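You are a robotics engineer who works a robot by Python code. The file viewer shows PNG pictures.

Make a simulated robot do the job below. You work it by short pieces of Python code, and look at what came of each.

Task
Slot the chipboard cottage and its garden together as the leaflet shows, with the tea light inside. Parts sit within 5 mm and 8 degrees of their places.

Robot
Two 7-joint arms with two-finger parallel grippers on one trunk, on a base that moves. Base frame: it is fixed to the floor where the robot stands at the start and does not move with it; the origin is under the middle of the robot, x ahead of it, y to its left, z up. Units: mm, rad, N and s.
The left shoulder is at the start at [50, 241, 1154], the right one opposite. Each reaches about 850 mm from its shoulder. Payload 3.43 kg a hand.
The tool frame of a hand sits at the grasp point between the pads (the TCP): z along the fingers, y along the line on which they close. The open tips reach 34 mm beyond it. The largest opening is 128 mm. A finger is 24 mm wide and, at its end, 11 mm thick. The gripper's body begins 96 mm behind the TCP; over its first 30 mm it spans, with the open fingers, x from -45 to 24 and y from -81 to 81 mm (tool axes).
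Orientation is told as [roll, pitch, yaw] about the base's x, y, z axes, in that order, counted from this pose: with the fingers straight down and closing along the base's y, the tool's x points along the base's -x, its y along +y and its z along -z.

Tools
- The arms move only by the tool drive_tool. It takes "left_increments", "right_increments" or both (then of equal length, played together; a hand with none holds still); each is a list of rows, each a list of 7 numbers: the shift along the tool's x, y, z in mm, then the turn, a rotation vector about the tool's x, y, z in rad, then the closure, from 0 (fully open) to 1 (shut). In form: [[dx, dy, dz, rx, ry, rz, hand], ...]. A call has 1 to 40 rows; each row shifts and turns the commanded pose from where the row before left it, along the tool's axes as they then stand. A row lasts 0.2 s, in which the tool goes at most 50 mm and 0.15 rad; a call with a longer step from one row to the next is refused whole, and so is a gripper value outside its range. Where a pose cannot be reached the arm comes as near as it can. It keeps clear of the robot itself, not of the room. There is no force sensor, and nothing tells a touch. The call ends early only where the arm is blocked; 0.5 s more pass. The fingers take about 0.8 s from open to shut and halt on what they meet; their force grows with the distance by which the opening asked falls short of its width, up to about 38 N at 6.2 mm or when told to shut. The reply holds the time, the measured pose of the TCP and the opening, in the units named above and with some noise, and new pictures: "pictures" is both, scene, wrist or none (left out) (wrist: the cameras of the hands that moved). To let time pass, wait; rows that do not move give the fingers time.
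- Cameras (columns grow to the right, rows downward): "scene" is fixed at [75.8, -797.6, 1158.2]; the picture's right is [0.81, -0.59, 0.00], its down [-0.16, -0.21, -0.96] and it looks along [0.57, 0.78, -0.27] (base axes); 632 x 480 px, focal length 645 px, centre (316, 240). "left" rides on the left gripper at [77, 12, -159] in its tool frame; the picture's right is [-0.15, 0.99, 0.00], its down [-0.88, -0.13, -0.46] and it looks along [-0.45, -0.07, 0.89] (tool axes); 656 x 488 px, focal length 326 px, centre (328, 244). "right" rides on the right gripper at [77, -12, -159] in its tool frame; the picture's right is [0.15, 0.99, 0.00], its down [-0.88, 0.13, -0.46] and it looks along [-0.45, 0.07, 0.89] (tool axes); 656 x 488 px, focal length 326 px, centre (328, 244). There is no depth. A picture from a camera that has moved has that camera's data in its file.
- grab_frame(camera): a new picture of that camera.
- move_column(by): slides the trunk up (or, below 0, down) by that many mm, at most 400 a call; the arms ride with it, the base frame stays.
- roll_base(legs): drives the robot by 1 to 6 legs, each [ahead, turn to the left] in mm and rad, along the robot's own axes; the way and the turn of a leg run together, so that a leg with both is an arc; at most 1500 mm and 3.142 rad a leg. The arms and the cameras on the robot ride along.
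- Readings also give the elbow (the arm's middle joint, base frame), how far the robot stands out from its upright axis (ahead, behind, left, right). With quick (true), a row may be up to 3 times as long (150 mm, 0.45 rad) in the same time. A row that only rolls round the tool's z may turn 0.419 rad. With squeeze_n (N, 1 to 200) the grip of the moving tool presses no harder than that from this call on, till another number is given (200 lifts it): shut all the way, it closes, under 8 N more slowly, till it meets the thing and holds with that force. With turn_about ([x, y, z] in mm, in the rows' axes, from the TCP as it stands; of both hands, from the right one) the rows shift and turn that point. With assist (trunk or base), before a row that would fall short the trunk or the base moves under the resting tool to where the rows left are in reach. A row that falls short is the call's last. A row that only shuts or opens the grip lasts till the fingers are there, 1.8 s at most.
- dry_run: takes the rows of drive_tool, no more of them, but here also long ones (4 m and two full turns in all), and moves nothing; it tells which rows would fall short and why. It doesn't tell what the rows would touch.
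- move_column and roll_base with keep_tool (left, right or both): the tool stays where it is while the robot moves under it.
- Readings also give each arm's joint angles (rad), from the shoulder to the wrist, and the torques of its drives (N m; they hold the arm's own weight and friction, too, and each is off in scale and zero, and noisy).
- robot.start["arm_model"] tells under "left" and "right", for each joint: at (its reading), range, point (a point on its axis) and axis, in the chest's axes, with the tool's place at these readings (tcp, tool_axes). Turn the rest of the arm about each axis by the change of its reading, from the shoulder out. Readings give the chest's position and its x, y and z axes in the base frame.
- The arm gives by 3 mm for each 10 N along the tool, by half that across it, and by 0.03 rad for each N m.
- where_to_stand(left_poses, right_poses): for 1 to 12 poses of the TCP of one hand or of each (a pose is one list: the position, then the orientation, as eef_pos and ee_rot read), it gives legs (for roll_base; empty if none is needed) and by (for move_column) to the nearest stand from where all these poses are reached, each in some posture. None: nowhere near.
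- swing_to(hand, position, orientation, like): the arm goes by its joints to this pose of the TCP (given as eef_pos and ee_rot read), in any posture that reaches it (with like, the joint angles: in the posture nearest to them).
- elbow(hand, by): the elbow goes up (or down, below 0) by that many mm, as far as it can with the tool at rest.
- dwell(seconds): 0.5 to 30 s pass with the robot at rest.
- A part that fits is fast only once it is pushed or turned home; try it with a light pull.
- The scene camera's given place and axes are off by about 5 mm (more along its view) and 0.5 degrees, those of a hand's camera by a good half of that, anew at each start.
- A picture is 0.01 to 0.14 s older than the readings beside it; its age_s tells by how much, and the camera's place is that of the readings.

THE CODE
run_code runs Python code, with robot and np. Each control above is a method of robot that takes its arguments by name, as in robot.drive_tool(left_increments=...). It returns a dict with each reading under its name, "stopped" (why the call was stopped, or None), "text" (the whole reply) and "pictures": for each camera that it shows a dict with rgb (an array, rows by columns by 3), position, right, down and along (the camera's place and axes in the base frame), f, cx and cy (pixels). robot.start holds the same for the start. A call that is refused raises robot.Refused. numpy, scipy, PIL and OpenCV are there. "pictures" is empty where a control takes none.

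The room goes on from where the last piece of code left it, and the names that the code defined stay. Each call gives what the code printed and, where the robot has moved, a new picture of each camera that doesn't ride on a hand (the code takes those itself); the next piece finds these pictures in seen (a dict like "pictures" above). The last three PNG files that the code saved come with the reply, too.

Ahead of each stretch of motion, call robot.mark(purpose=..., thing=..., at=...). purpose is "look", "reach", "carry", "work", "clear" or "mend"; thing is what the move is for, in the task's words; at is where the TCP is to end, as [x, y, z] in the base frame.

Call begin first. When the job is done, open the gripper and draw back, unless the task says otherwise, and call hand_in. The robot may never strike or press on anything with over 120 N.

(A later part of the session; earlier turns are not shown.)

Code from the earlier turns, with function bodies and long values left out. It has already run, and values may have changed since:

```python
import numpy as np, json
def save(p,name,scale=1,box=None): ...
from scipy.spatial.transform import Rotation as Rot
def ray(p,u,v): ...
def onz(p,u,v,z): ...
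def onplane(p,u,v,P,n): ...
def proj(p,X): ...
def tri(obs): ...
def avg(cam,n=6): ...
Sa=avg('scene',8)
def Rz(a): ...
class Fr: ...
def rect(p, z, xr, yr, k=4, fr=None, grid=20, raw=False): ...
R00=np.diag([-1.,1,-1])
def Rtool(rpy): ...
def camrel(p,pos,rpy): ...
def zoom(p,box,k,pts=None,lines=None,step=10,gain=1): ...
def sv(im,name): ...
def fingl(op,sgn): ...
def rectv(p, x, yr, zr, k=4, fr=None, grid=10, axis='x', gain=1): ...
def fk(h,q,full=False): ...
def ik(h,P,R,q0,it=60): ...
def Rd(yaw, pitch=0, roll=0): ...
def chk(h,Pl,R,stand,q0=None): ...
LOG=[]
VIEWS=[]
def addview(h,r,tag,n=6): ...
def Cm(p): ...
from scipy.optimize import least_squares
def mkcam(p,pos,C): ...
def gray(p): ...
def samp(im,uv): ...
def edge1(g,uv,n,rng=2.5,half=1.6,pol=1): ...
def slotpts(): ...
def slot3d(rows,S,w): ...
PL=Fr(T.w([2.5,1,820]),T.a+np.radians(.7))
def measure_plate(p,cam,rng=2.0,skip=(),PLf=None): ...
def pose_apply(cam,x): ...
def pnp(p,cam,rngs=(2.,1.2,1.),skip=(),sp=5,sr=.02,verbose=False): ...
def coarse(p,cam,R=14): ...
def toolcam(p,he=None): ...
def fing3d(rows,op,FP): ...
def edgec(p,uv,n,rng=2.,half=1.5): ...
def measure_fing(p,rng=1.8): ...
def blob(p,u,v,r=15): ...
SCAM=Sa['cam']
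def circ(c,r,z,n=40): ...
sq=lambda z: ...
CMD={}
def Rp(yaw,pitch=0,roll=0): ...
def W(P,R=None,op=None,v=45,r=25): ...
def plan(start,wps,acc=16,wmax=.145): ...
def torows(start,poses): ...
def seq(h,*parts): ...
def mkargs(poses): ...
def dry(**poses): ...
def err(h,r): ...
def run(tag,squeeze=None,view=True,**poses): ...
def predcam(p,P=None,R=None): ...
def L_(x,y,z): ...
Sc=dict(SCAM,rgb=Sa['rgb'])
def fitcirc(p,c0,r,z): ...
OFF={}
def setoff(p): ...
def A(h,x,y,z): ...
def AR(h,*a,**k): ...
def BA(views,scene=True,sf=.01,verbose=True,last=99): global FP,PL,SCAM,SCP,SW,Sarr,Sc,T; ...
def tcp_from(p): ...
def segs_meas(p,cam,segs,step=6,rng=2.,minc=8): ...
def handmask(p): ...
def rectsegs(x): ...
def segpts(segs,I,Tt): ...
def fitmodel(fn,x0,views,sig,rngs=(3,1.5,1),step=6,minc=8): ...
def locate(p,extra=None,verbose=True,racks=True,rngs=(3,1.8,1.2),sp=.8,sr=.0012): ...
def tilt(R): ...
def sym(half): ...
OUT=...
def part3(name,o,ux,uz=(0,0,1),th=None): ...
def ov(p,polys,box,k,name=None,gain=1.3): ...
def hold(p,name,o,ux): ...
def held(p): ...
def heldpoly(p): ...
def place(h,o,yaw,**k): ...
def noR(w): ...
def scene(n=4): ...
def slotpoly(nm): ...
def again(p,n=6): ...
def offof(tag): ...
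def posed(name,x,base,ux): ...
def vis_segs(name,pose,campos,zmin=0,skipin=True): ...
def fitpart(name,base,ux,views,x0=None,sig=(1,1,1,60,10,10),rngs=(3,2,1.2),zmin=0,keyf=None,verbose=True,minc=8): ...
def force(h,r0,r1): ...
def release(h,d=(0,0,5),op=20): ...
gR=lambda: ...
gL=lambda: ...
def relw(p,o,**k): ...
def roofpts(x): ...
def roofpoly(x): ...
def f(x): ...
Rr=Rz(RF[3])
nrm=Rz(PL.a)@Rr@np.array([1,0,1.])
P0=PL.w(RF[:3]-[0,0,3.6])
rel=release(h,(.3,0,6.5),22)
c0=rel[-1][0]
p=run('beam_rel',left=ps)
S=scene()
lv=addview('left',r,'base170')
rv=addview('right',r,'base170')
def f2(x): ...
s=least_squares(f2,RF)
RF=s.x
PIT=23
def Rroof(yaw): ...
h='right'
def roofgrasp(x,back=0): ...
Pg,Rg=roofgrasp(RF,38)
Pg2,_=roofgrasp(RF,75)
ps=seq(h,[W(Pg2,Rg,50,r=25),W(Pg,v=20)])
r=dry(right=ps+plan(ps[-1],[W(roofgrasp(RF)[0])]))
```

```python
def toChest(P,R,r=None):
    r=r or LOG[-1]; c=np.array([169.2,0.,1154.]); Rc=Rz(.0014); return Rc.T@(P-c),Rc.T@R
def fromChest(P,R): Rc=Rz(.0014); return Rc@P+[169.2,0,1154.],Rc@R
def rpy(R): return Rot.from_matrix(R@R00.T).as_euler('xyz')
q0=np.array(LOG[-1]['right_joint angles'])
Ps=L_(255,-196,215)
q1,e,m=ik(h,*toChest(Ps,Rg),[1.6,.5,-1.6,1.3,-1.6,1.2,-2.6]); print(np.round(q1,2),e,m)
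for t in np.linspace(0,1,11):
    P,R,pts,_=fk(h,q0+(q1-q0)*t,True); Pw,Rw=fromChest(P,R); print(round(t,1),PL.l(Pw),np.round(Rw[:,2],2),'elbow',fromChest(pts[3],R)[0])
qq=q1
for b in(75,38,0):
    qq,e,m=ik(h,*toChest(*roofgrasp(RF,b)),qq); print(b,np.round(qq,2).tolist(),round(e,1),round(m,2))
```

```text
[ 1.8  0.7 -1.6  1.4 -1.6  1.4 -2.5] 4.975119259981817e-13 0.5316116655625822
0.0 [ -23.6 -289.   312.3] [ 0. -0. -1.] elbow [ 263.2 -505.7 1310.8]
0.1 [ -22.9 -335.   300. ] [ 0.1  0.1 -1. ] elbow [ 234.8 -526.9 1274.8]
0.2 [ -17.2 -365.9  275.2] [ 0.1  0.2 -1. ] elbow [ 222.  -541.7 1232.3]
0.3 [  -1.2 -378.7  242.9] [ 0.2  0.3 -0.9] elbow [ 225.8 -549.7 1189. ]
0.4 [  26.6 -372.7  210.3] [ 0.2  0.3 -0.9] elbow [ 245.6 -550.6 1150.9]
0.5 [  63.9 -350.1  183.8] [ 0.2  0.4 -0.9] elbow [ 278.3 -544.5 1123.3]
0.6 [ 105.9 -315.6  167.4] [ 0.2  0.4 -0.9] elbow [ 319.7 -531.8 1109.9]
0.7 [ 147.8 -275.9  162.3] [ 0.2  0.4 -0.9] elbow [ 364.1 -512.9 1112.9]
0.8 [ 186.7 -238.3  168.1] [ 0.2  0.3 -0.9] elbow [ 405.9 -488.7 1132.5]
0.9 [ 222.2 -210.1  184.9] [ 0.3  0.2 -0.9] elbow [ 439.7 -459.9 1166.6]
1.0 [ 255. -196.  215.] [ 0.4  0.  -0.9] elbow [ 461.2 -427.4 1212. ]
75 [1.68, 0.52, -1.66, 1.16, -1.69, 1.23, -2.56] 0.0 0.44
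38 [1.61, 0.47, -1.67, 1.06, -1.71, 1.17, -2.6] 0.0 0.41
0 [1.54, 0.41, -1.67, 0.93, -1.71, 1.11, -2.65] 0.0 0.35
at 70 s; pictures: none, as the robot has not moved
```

```python
Ps=L_(258,-192,235)
q1,e,m=ik(h,*toChest(Ps,Rg),q1); print(np.round(q1,2),e,m, min(PL.l(fromChest(*fk(h,q0+(q1-q0)*t))[0])[2] for t in np.linspace(0,1,21)))
robot.mark(purpose='reach',thing='roof',at=roofgrasp(RF)[0].tolist())
r=robot.swing_to(hand='right',position=Ps.tolist(),orientation=rpy(Rg).tolist(),like=q1.tolist()); r['tag']='swing'; LOG.append(r); print(r['text'])
CMD[h]=[Ps.copy(),Rg.copy(),128.]; print(err(h,r))
p=addview(h,r,'swing'); p['cmd']=CMD[h]; p['cam']=predcam(p); locate(p)
ps=seq(h,[W(Pg2,Rg,56,r=25),W(Pg,None,48,v=20)]); r=dry(right=ps+plan(ps[-1],[W(roofgrasp(RF)[0])]))
sv(zoom(p,(0,0,656,488),2,lines=[proj(p['cam'],PL.w(q)) for q in roofpoly(RF)],step=50),'a.png')
```

```text
[ 1.9  0.7 -1.6  1.4 -1.6  1.4 -2.5] 3.782332890856946e-13 0.5180725952284075 172.85388006358085
t: 74.2
left_eef_pos: [446.5, 177.2, 985.1]
left_ee_rot: [0.002, 0.001, 1.712]
left_opening: 27.7
left_joint angles: [1.944, 0.913, -1.67, 2.44, -1.271, 1.525, 0.08]
left_joint torques: [8.25, -1.48, 4.73, -1.46, -0.09, -0.17, -0.09]
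left_elbow: [407.9, 476.0, 1227.0]
right_eef_pos: [787.0, -229.1, 1049.5]
right_ee_rot: [0.001, -0.403, 0.091]
right_opening: 128.3
right_joint angles: [1.827, 0.684, -1.614, 1.41, -1.634, 1.398, -2.492]
right_joint torques: [14.58, -0.56, 6.26, -1.39, -0.21, -0.46, -0.02]
right_elbow: [466.5, -421.7, 1218.5]
trunk travel left (down, up): [-325.0, 76.0]
robot x, y, heading: [167.1, -0.3, 0.007]
stands out: [650.0, 280.0, 535.0, 485.0]
chest position: [169.1, -0.7, 1155.4]
chest axes: [[1.0, 0.0014, 0.0002], [-0.0014, 1.0, -0.0001], [-0.0002, 0.0001, 1.0]]
(array([-1.4, -1. ,  0.2]), array([ 0.8, -1.6,  5.3]))
 loc swing [ 258.23 -192.94  235.6 ] tilt [ -20.68 -403.31   -3.09] d [1.58 0.33 0.38] [ 0.2  -0.83  0.05] n 0 27 mad None 0.12 sd [0.34 0.32 0.64]
{'right': 10} every row is in reach
at 74 s; pictures: scene, a.png
```

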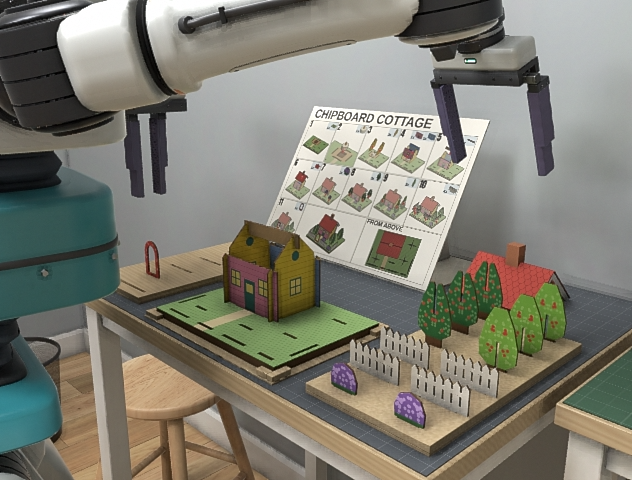

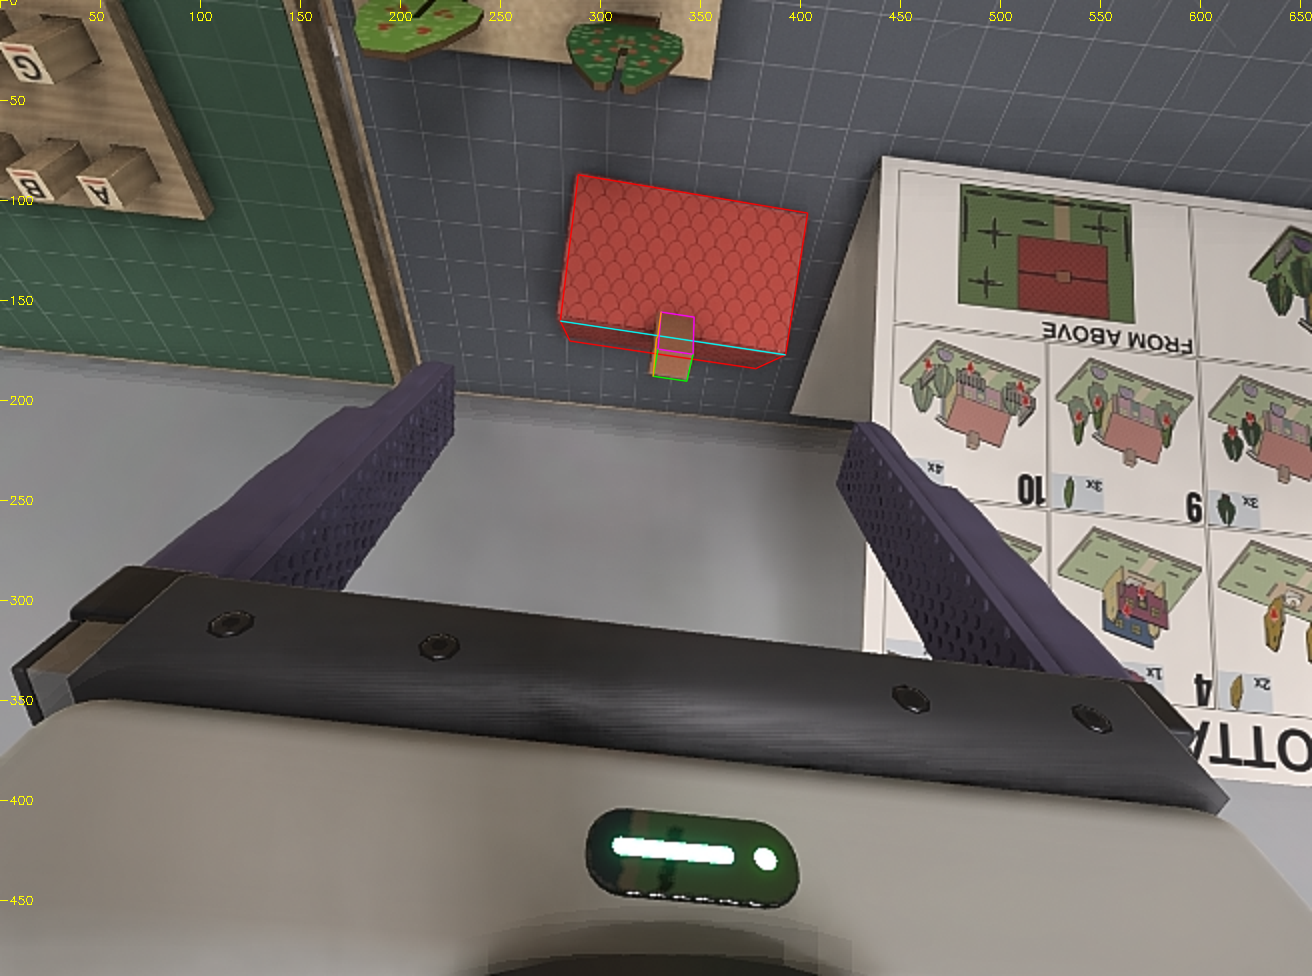

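```python
def roofsegs(x):
    q=roofpts(x); return [(q[a],q[b]) for a,b in(('efl','efr'),('efl','rl'),('efr','rr'),('cfl','cfr'),('cbl','cbr'),('cfl','cbl'),('cfr','cbr'),('cfl','bfl'),('cfr','bfr'),('ebl','ebr'))]
x,e=fitmodel(roofsegs,RF,[p],np.array([3,3,.5,.03,1,1,.5,.5,.7]),step=3)
with np.printoptions(precision=2): print(x,np.degrees(x[3]),e)
RF=x; ov(p,roofpoly(RF),(270,75,415,200),5,'a.png')
sv(np.rot90(zoom(p,(425,75,656,345),5,step=0),2).copy(),'b.png')
OFF[h]=(OFF[h][0],np.eye(3))
Pg,Rg=roofgrasp(RF); Pg2,_=roofgrasp(RF,60); Pg1,_=roofgrasp(RF,18)
ps=seq(h,[W(Pg2+OFF[h][0],Rg,50,r=25),W(Pg1+OFF[h][0],None,42,v=24,r=0),W(Pg+OFF[h][0],None,38,v=12)],0)
p=run('roof_grip',squeeze=30,right=ps); locate(p)
ov(p,roofpoly(RF),(190,60,470,290),2,'c.png')
```

```text
[ 355.07 -185.26   45.75   -0.07   67.47   57.65   59.76   11.02   25.06] -4.26202482225549 [(175, 0.15)]
roof_grip right t 77.6 rows 9 at [ 344.7 -183.3   81.2] err [ 0.1  0.3 -0.7] [0.1 1.4 4.4] op 21.1 q [1.54, 0.4, -1.66, 0.92, -1.72, 1.11, -2.64] chest z 1155.4
["right joints allow a turn about the tool's z of: [5.76, -0.349]"]
 loc roof_grip [ 344.66 -183.25   81.22] tilt [ -27.98 -399.02   -4.01] d [0. 0. 0.] [0. 0. 0.] n 0 0 mad None None sd [0.8 0.8 0.8]
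at 78 s; pictures: scene, a.png, b.png, c.png
```

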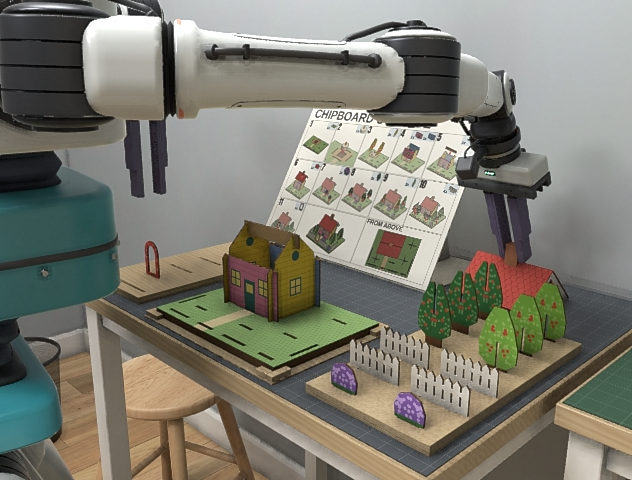

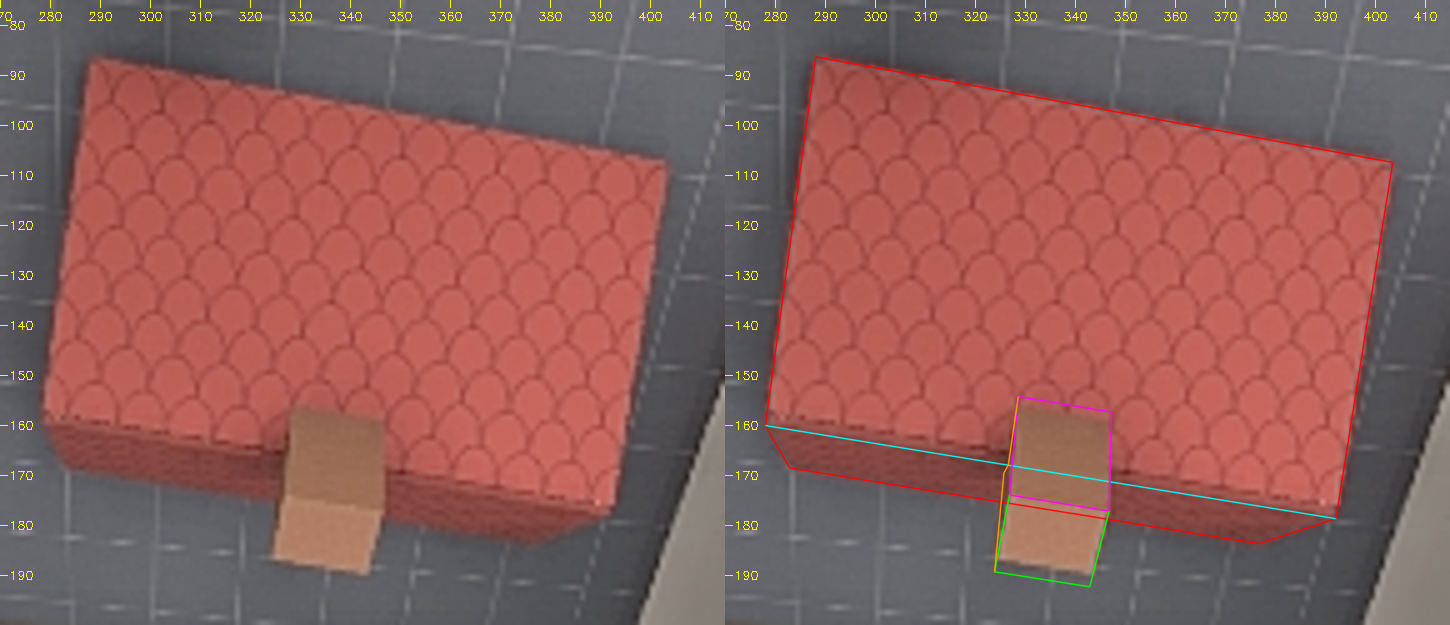

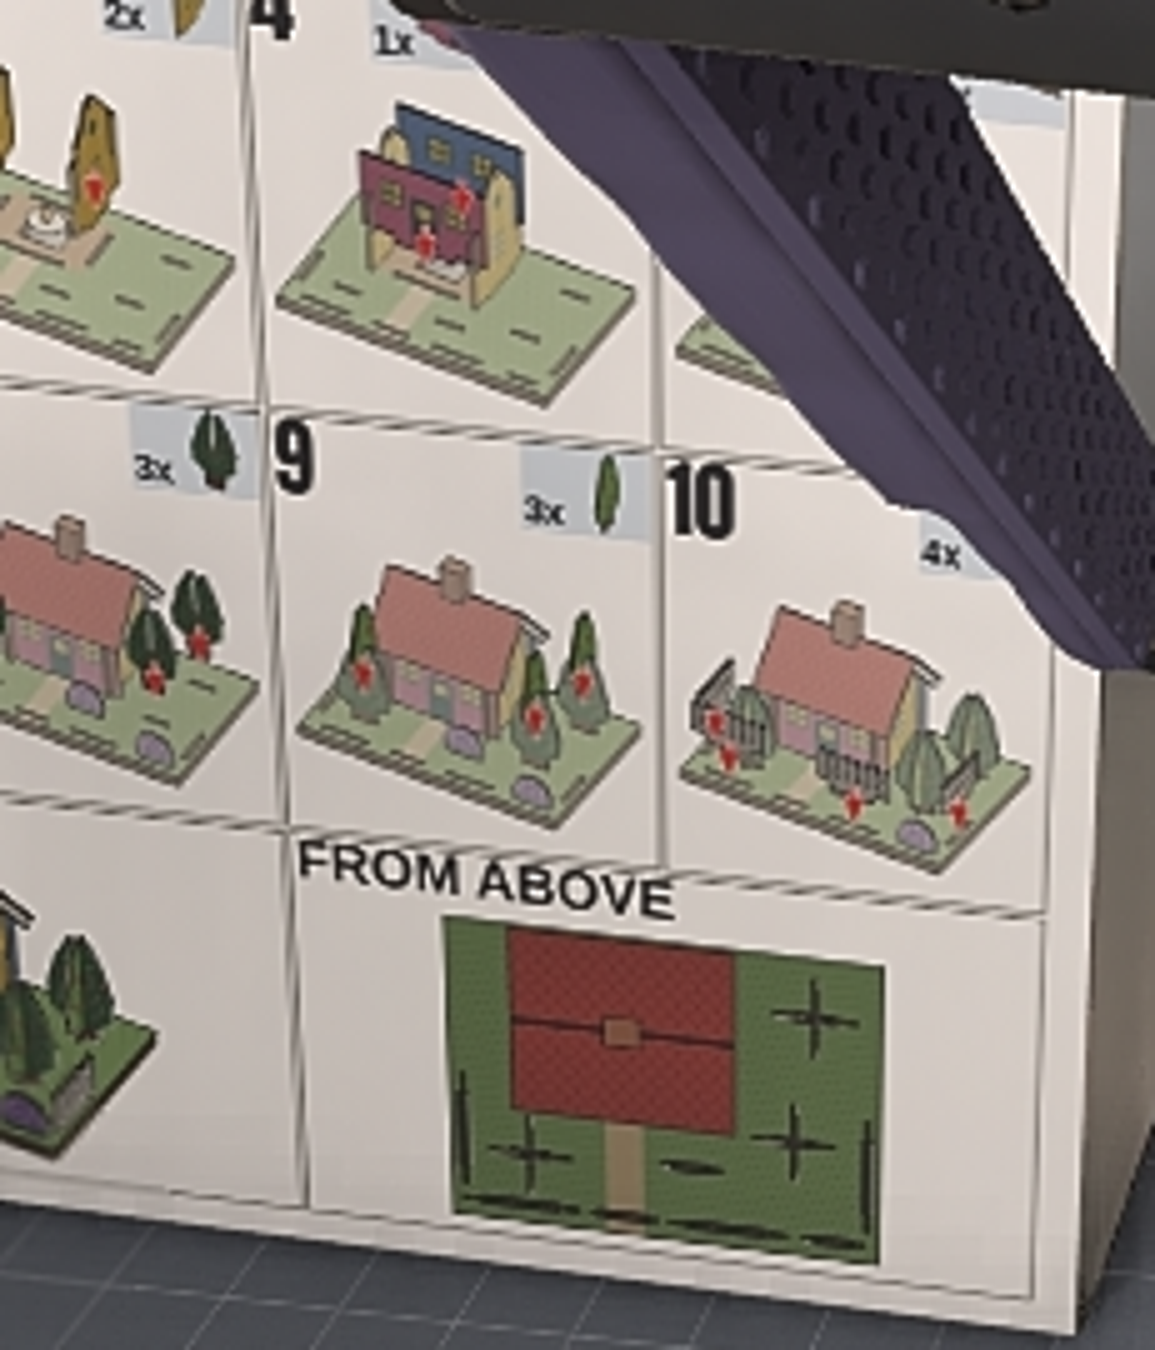

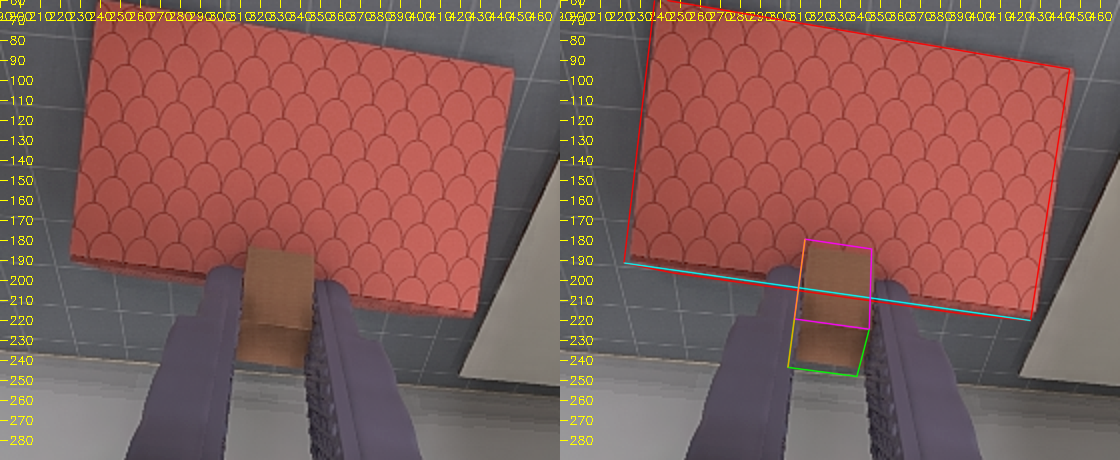

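```python
def roofpts(x):
    cx,cy,zr,yaw,hl,hw,cwx,cwy,ch=x[:9]; R=Rz(yaw); c=np.array([cx,cy,zr])
    if len(x)>9: R=Rot.from_rotvec([x[9],x[10],0]).as_matrix()@R
    f=lambda *a:c+R@np.array(a,float)
    return dict(rl=f(0,hl,0),rr=f(0,-hl,0),ebr=f(hw,-hl,-hw),efr=f(-hw,-hl,-hw),efl=f(-hw,hl,-hw),ebl=f(hw,hl,-hw),
      cfl=f(-cwx,cwy,ch),cfr=f(-cwx,-cwy,ch),cbr=f(cwx,-cwy,ch),cbl=f(cwx,cwy,ch),bfl=f(-cwx,cwy,-cwx),bfr=f(-cwx,-cwy,-cwx),bbr=f(cwx,-cwy,-cwx),bbl=f(cwx,cwy,-cwx),mr=f(0,-cwy,0))
def roofsegs(x):
    q=roofpts(x); return [(q[a],q[b]) for a,b in(('efl','efr'),('efl','rl'),('efr','rr'),('cfl','cfr'),('cbl','cbr'),('bfl','bfr'),('cfl','bfl'),('cfr','bfr'),('ebl','ebr'))]
vs=[v for v in VIEWS if v['tag']=='swing'][0]
RF,e=fitmodel(roofsegs,[354.5,-185,46.4,-.07,67,57.7,9,11,24],[vs],np.array([3,3,.3,.03,1,1,.3,.3,1]),step=3)
with np.printoptions(precision=2): print(RF,np.degrees(RF[3]),e)
pg=p; x2,e=fitmodel(lambda y:roofsegs(np.r_[y,RF[4:]])[:6],RF[:4],[p],np.array([1,1,1,.01]),step=3); print(x2,np.degrees(x2[3]),e)
Rl=Rz(-PL.a)@p['Rf']; RH=(Rl.T@(x2[:3]-PL.l(p['Pf'])),Rl.T@Rz(x2[3])); print(RH[0],Rot.from_matrix(RH[1]@(R00.T@Rot.from_euler('y',PIT,degrees=True).as_matrix()).T).as_rotvec()*1e3)
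def roofw(o,yaw=0,**k):
    R=Rz(PL.a+yaw)@RH[1].T; return W(PL.w(o)-R@RH[0],R,**k)
def roofnow(p):
    Rl=Rz(-PL.a)@p['Rf']; t=tilt(p['Rf']@RH[1]@R00); return np.r_[PL.l(p['Pf'])+Rl@RH[0],np.radians(t[2]),RF[4:],t[:2]/1e3]
robot.mark(purpose='carry',thing='roof',at=roofw((35,25,122.6))['P'].tolist())
c0=CMD[h][0]
ps=seq(h,[W(c0+[0,0,20],v=12,r=0),W(c0+[-6,0,118],CMD[h][1],r=40),noR(roofw((170,-170,186),r=70)),roofw((35,25,196),r=22),noR(roofw((35,25,162),v=16))])
print([np.round(PL.l(x[0])).tolist() for x in ps]); r=dry(right=ps+plan(ps[-1],[roofw((35,25,118))]))
```

```text
[ 353.07 -185.21   46.39   -0.07   67.01   57.18    9.01   11.09   24.61] -4.248974978768336 [(171, 0.14)]
[ 353.5 -183.9   45.9   -0.1] -4.194349599046308 [(107, 0.17)]
[ 5.6 -0.  36. ] [ 1.3 -1.4  3. ]
[[345.0, -184.0, 92.0], [344.0, -184.0, 103.0], [343.0, -183.0, 124.0], [341.0, -183.0, 159.0], [324.0, -182.0, 196.0], [283.0, -179.0, 207.0], [240.0, -176.0, 212.0], [198.0, -169.0, 217.0], [159.0, -151.0, 221.0], [128.0, -122.0, 224.0], [104.0, -87.0, 226.0], [79.0, -52.0, 227.0], [55.0, -17.0, 229.0], [36.0, 10.0, 230.0], [28.0, 23.0, 222.0], [26.0, 25.0, 207.0], [26.0, 25.0, 197.0]]
{'right': 20} every row is in reach
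at 78 s; pictures: scene
```

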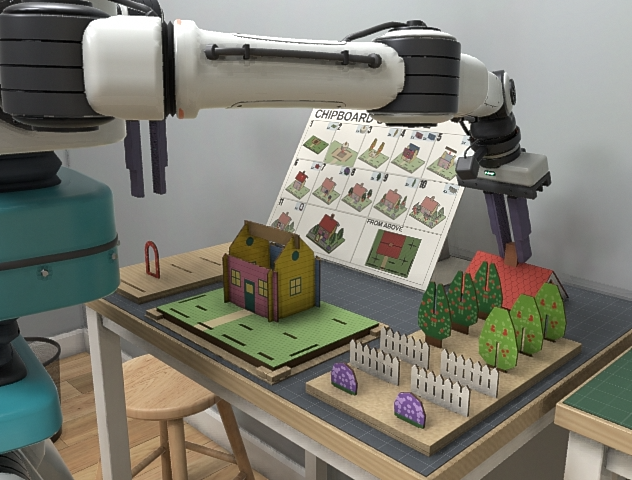

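```python
p=run('roof_over',right=ps); locate(p); x=roofnow(p); print(np.round(x,3).tolist()); S=scene()
x2,e=fitmodel(lambda y:roofsegs(np.r_[y[:4],RF[4:],y[4:]])[:6],np.r_[x[:4],x[9:]],[p],np.array([1,1,1,.01,.003,.02]),step=3); print(np.round(x2,3).tolist(),e)
ov(S,roofpoly(x),(205,165,345,285),5,'a.png')
sv(zoom(p,(0,0,656,488),2,lines=[proj(p['cam'],PL.w(q)) for q in roofpoly(x)],step=50),'b.png')
sv(zoom(S,(270,200,335,265),16,gain=1.6),'c.png')
```

```text
roof_over right t 81.5 rows 17 at [ 25.8  25.9 197.5] err [-0.3  0.9  0.2] [-1.8 -0.   2. ] op 21.1 q [1.92, 0.44, -1.59, 2.28, -1.64, 1.52, -1.44] chest z 1153.4
["right joints allow a turn about the tool's z of: [4.538, -1.571]"]
 loc roof_over [ 24.37  25.54 197.05] tilt [   0.34 -401.01    0.26] d [-1.39 -0.58 -0.47] [ 0.6  -0.93 -1.24] n 30 177 mad 0.11 0.1 sd [0.14 0.11 0.1 ]
[33.27, 25.517, 161.727, 0.001, 67.01, 57.177, 9.015, 11.094, 24.61, -0.001, -0.001]
[33.393, 25.542, 161.633, 0.001, -0.001, 0.004] [(101, 0.15)]
at 81 s; pictures: scene, a.png, b.png, c.png
```

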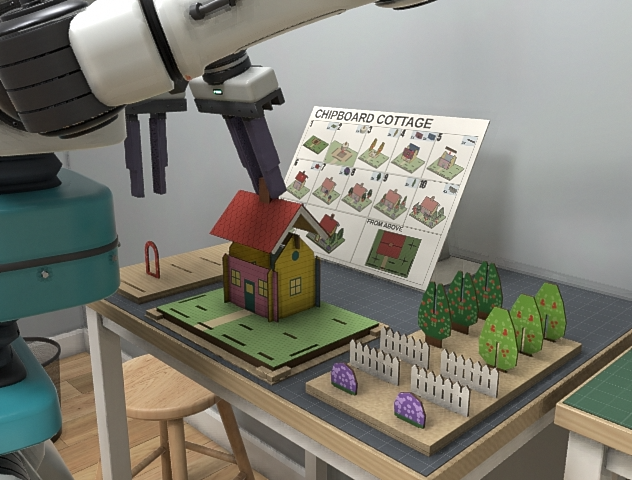

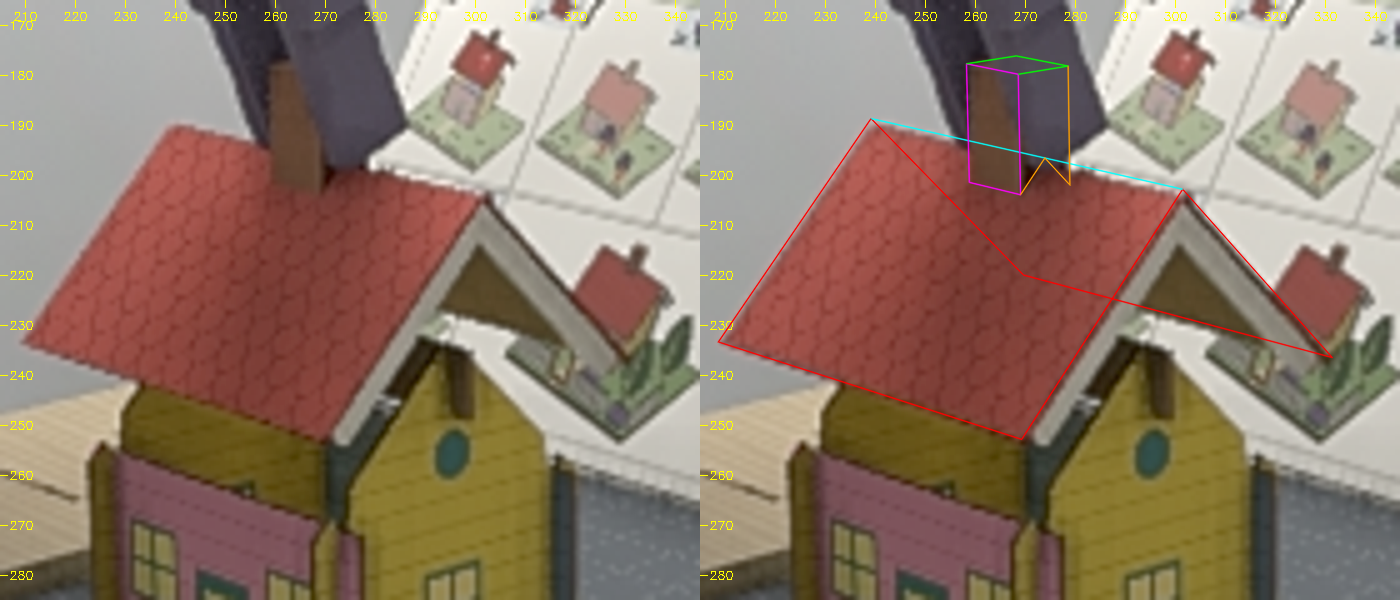

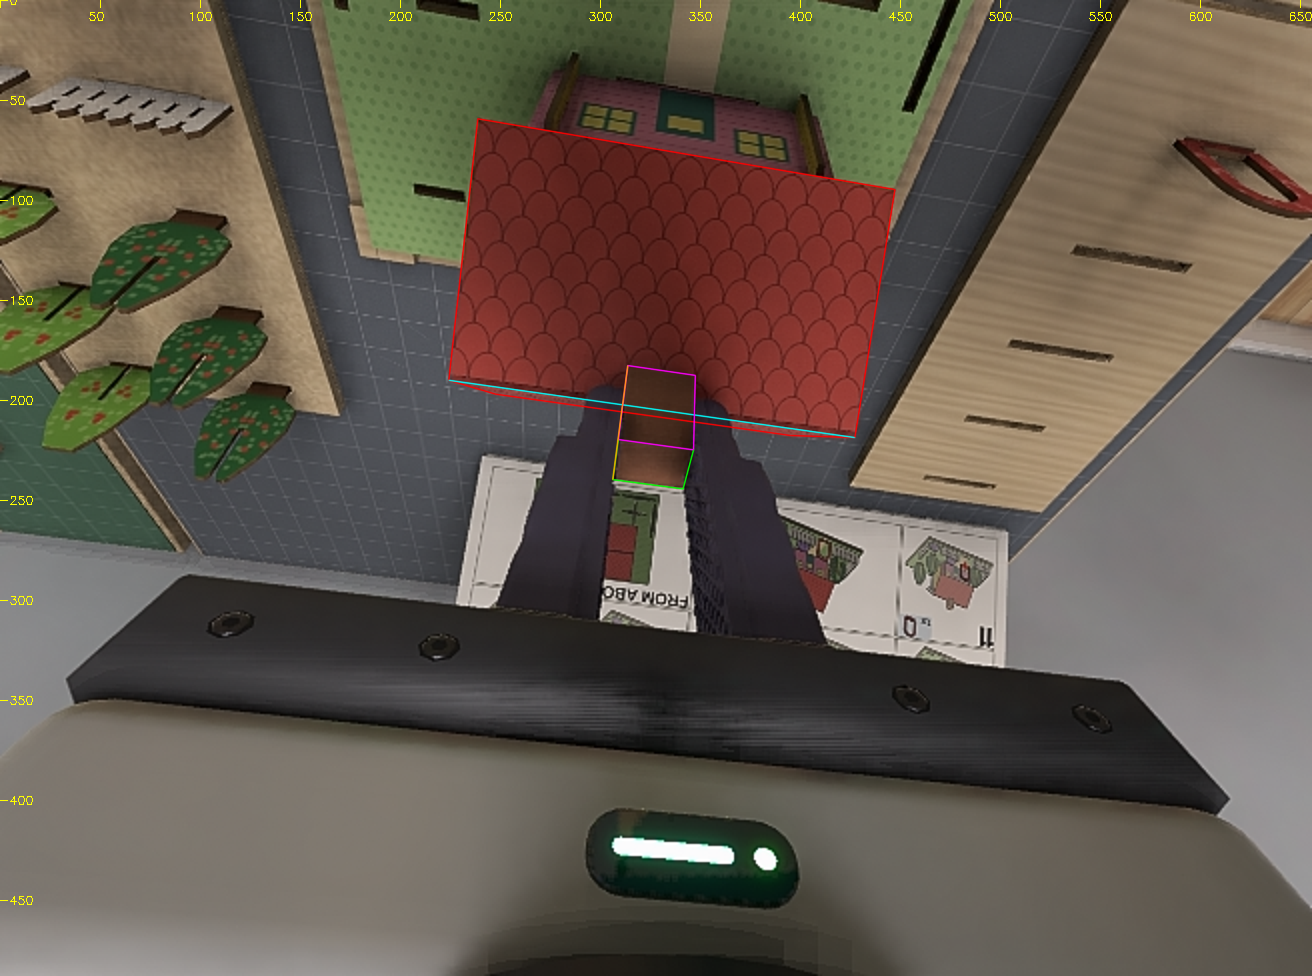

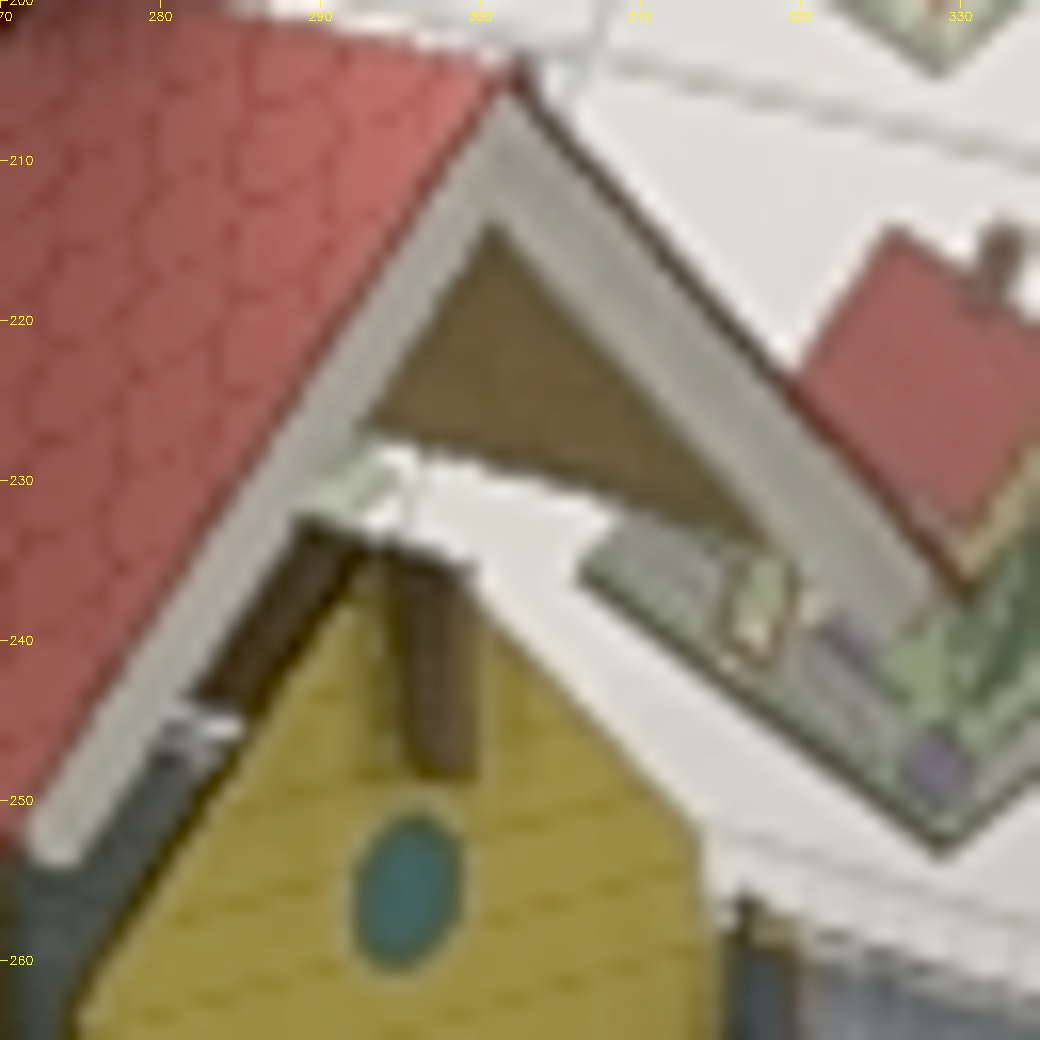

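```python
free=LOG[-1]; cur=x2[:3]; rw=lambda o,**k:W(p['cmd'][0]+Rz(PL.a)@(np.array(o)-cur),**k)
p=run('roof_on',right=seq(h,[rw((34.7,25.1,150),v=10,r=3),rw((34.7,25.1,134),v=9,r=0),rw((34.7,25.1,119.5),v=5)])); locate(p); x=roofnow(p); print(np.round(x,3).tolist(),force(h,free,LOG[-1])); S=scene()
ov(S,roofpoly(x),(205,190,345,330),5,'a.png')
```

```text
roof_on right t 83.1 rows 7 at [ 27.9  24.5 157.3] err [ 0.4 -0.   2.1] [0.  0.  2.8] op 21.1 q [1.85, 0.43, -1.67, 2.3, -1.77, 1.48, -1.4] chest z 1153.4
["right joints allow a turn about the tool's z of: [4.538, -1.571]"]
 loc roof_on [ 27.03  24.85 157.51] tilt [   1.72 -400.54    0.3 ] d [-0.86  0.22  0.19] [-0.26 -0.59 -0.94] n 53 170 mad 0.13 0.09 sd [0.09 0.08 0.07]
[35.912, 24.872, 122.185, 0.002, 67.01, 57.177, 9.015, 11.094, 24.61, -0.0, -0.001] [ 0.1 -1.5  4.6]
at 83 s; pictures: scene, a.png
```

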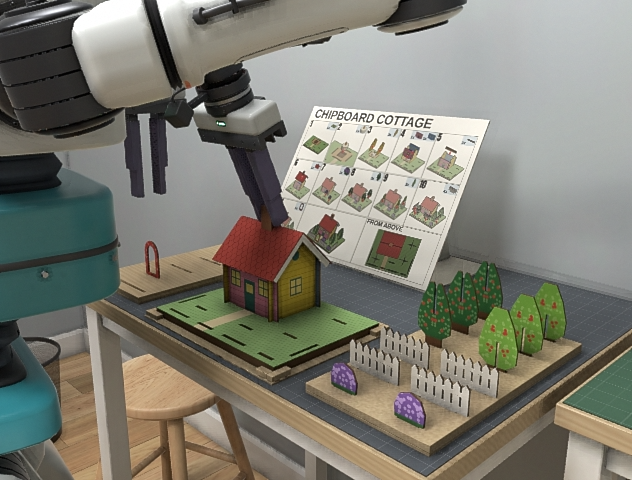

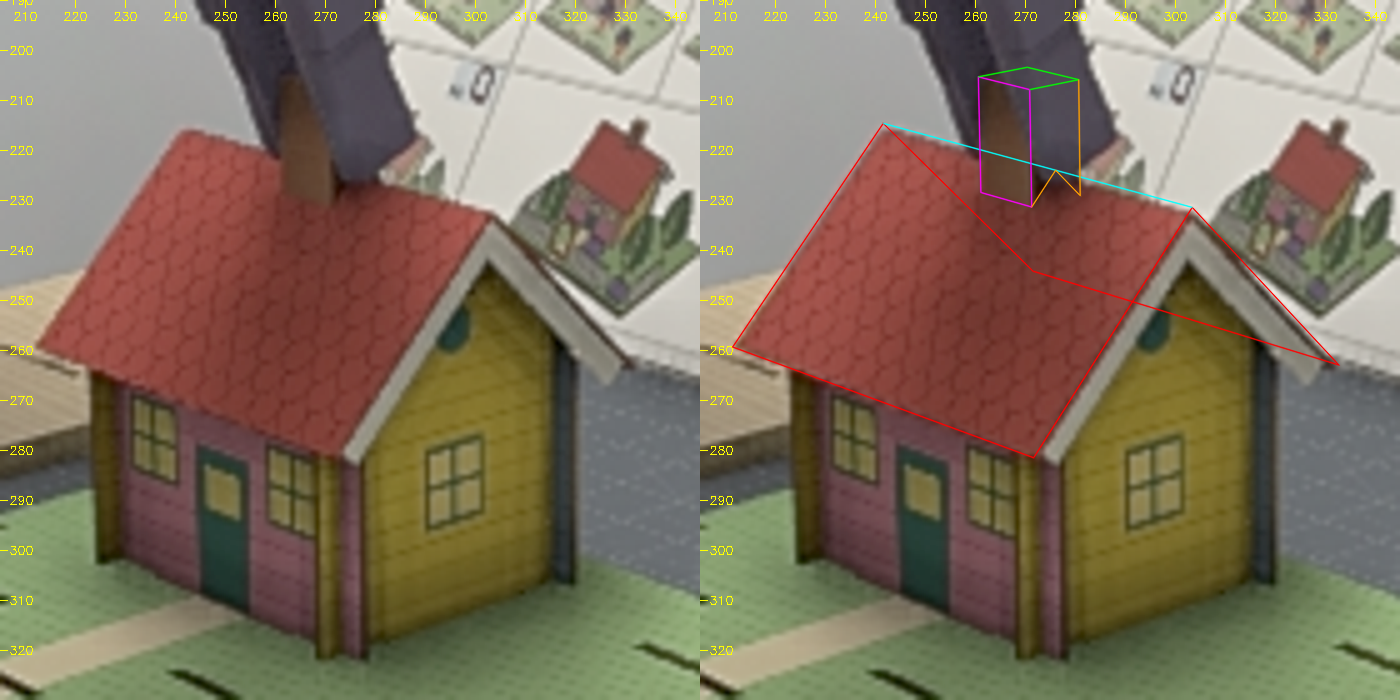

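```python
F0=Fr([0,0,0],0)
v=[x for x in VIEWS if x['tag']=='pink_over'][0]; c=toolcam(v)
a=rectv(c,11.7,(-35,35),(-90,45),7,fr=F0,grid=5,gain=1.6)
lvv=[x for x in VIEWS if x['tag']=='base170' and x['h']=='left'][0]; Pl=PL.l(lvv['Pf'])
b=rectv(S['cam'],Pl[1]-11.7,(Pl[0]-45,Pl[0]+45),(Pl[2]-45,Pl[2]+90),7,grid=10,axis='y',gain=1.3); print(Pl)
sv(np.hstack([a,b[:a.shape[0]]]),'a.png')
vo=[x for x in VIEWS if x['tag']=='roof_on'][0]; Sc0=dict(SCAM,rgb=Sa['rgb'])
sv(np.hstack([rectv(Sc0,93.7,(-255,-185),(-10,90),7,grid=5),rectv(Sc0,93.7,(-345,-275),(-10,90),7,grid=5),rectv(vo['cam'],153.7,(-345,-275),(-10,90),7,grid=5)]),'b.png')
sv(np.hstack([rectv(Sc0,-71.3,(-335,-285),(-10,40),9,grid=5),rectv(Sc0,-21.3,(-355,-265),(-10,40),9,grid=5)]),'c.png')
```

```text
[-21.9 257.6 169.6]
at 83 s; pictures: a.png, b.png, c.png
```

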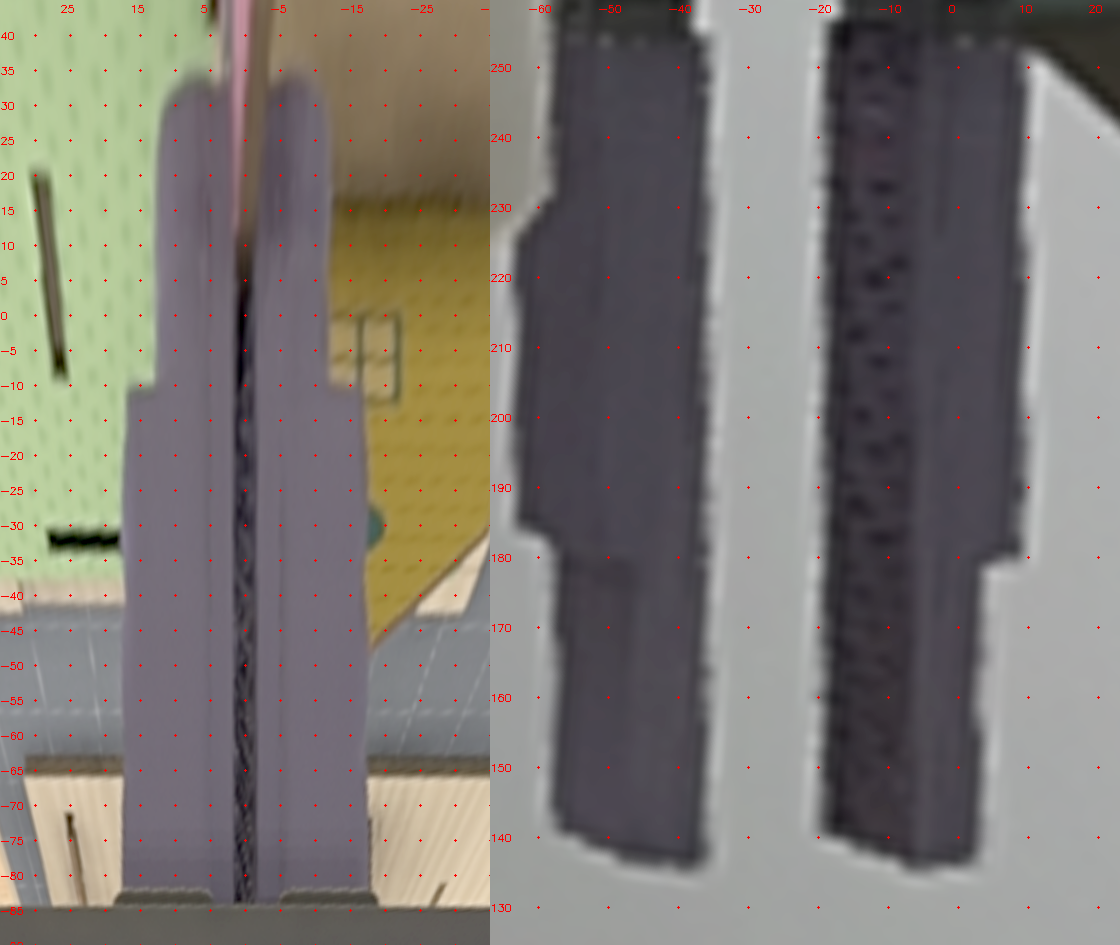

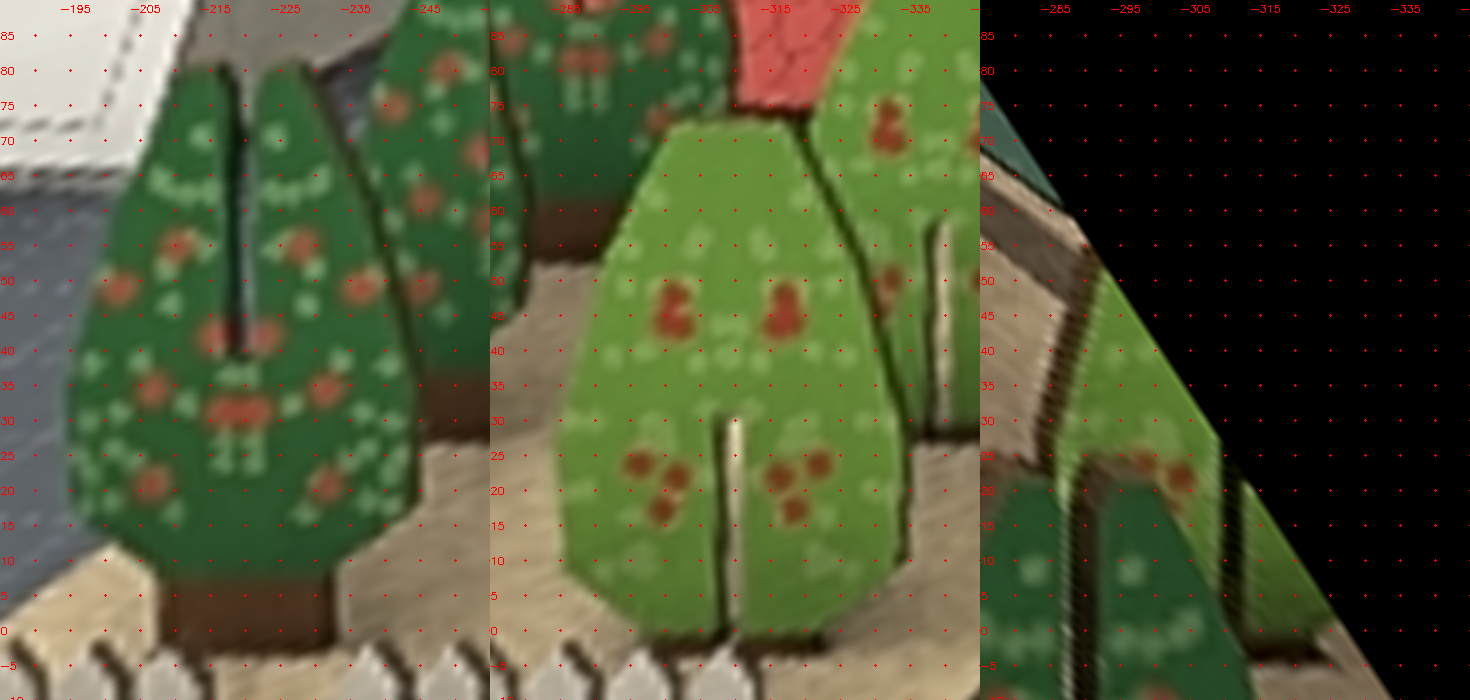

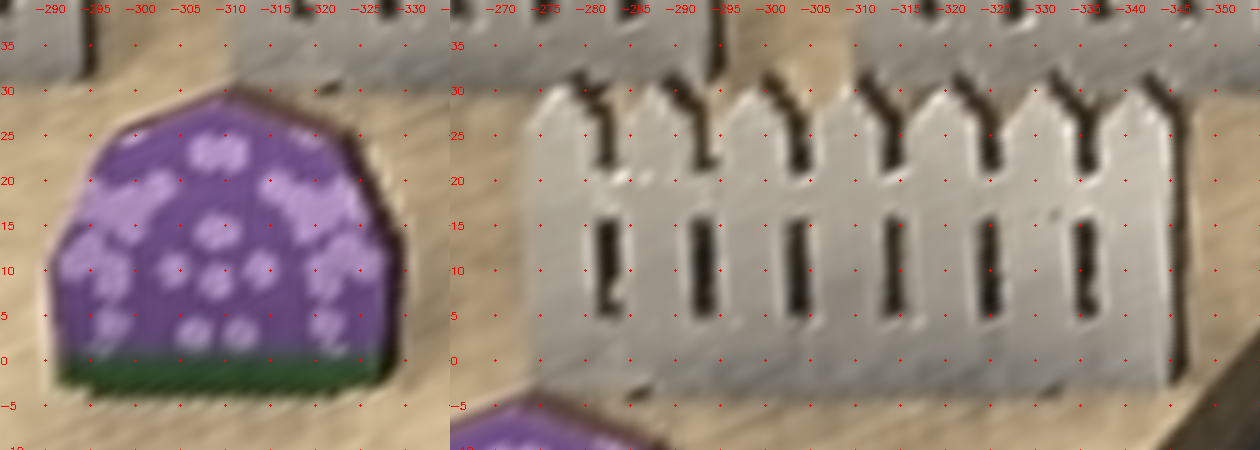

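```python
OUT['bush']=sym([(12,-7.3),(12,0),(18,0),(19,13),(13,27),(0.01,32)])
OUT['fence']=sym([(22,-7.3),(22,0),(35.5,0),(35.5,28.5),(32,33),(28.5,28.5),(28.5,23),(25,23),(25,28.5),(21.4,33),(17.8,28.5),(17.8,23),(14.3,23),(14.3,28.5),(10.7,33),(7.1,28.5),(7.1,23),(3.6,23),(3.6,28.5),(.01,33)])
OUT['dark']=sym([(11,-7.3),(11,0),(12,11),(24,19),(25,36),(19,58),(9,83),(3.3,83),(1.8,78),(1.8,41.5)])
OUT['light']=sym([(1.8,41),(1.8,5),(3.5,0),(11,0),(11,8),(13,10.5),(24,19),(25,36),(19,58),(9,83)])
OUT['arch'][[0,-1],1]=-7.3
robot.mark(purpose='clear',thing='roof',at=(CMD[h][0]+[0,0,2]).tolist())
run('roof_rel',view=False,right=release(h,(0,0,2),42))
OFF[h]=(Rz(PL.a)@[.6,-.4,0],np.eye(3)); c0,R0c=CMD[h][:2]
ps=seq(h,[W(c0-R0c[:,2]*40,R0c,v=18,r=0),W(c0-R0c[:,2]*58,r=16),W(A(h,-50,-150,185),r=50),W(A(h,-70,-220,115),Rp(-90),28,r=28),W(A(h,-70,-220,66),None,26,v=24,r=0),W(A(h,-70,-220,49),None,24,v=12)],0)
print([np.round(PL.l(x[0])).tolist() for x in ps])
test=ps+plan(ps[-1],[W(L_(-70,-220,100),r=20),W(L_(-83,-102,100),r=20),W(L_(-83,-102,45))])+[[L_(-46,-16,100),Rp(-90),0],[L_(-46,-16,45),Rp(-90),0],[L_(-83,-38,45),Rp(-90),0]]
r=dry(right=test)
```

```text
roof_rel right t 84.0 rows 2 at [ 30.9  25.4 156.7] err [ 3.5  0.8 -0.5] [0.  0.  2.8] op 41.8 q [1.85, 0.43, -1.67, 2.3, -1.77, 1.48, -1.4] chest z 1153.3
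["right joints allow a turn about the tool's z of: [4.538, -1.571]"]
[[23.0, 25.0, 168.0], [16.0, 24.0, 184.0], [10.0, 24.0, 198.0], [3.0, 19.0, 209.0], [-4.0, -5.0, 206.0], [-12.0, -30.0, 203.0], [-20.0, -54.0, 199.0], [-27.0, -79.0, 195.0], [-35.0, -104.0, 192.0], [-42.0, -128.0, 186.0], [-49.0, -150.0, 177.0], [-55.0, -171.0, 163.0], [-61.0, -189.0, 146.0], [-66.0, -207.0, 128.0], [-68.0, -216.0, 113.0], [-69.0, -220.0, 91.0], [-69.0, -220.0, 70.0], [-69.0, -220.0, 58.0], [-69.0, -220.0, 49.0], [-69.0, -220.0, 49.0]]
{'right': 31} every row is in reach
at 84 s; pictures: scene
```

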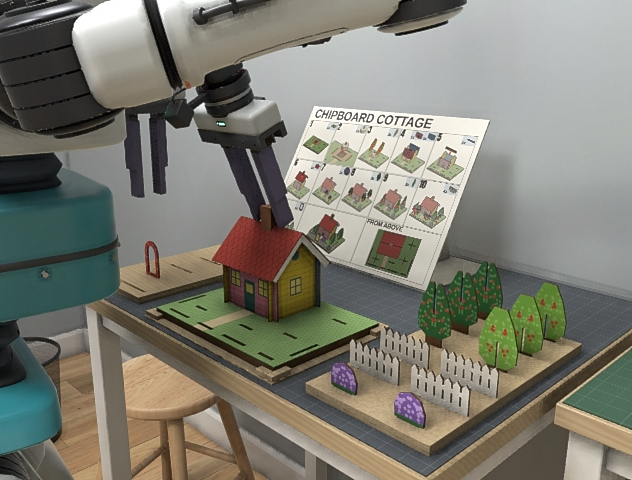

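```python
robot.mark(purpose='reach',thing='bush',at=L_(-70,-220,49).tolist())
p=run('b1_grip',squeeze=200,right=ps); locate(p); S=scene()
ov(p,part3('bush',(-70,-220,-2.5),(0,1,0)),(290,130,370,230),8,'a.png')
ov(S,roofpoly([35,25,122.2,0,*RF[4:]]),(205,190,345,330),5,'b.png')
```

```text
b1_grip right t 88.9 rows 20 at [ -70.2 -218.2   50. ] err [-0.8  2.2  1. ] [-4.   1.   0.8] op 1.7 q [1.59, 1.39, -1.84, 2.39, -1.75, 1.4, -0.7] chest z 1155.4
["right joints allow a turn about the tool's z of: [3.665, -2.269]"]
 loc b1_grip [ -70.05 -218.72   49.14] tilt [ -4.44   2.83 -90.05] d [ 0.27 -0.51 -0.88] [-0.7   1.74 -1.74] n 31 50 mad 0.17 0.28 sd [0.09 0.06 0.2 ]
at 89 s; pictures: scene, a.png, b.png
```

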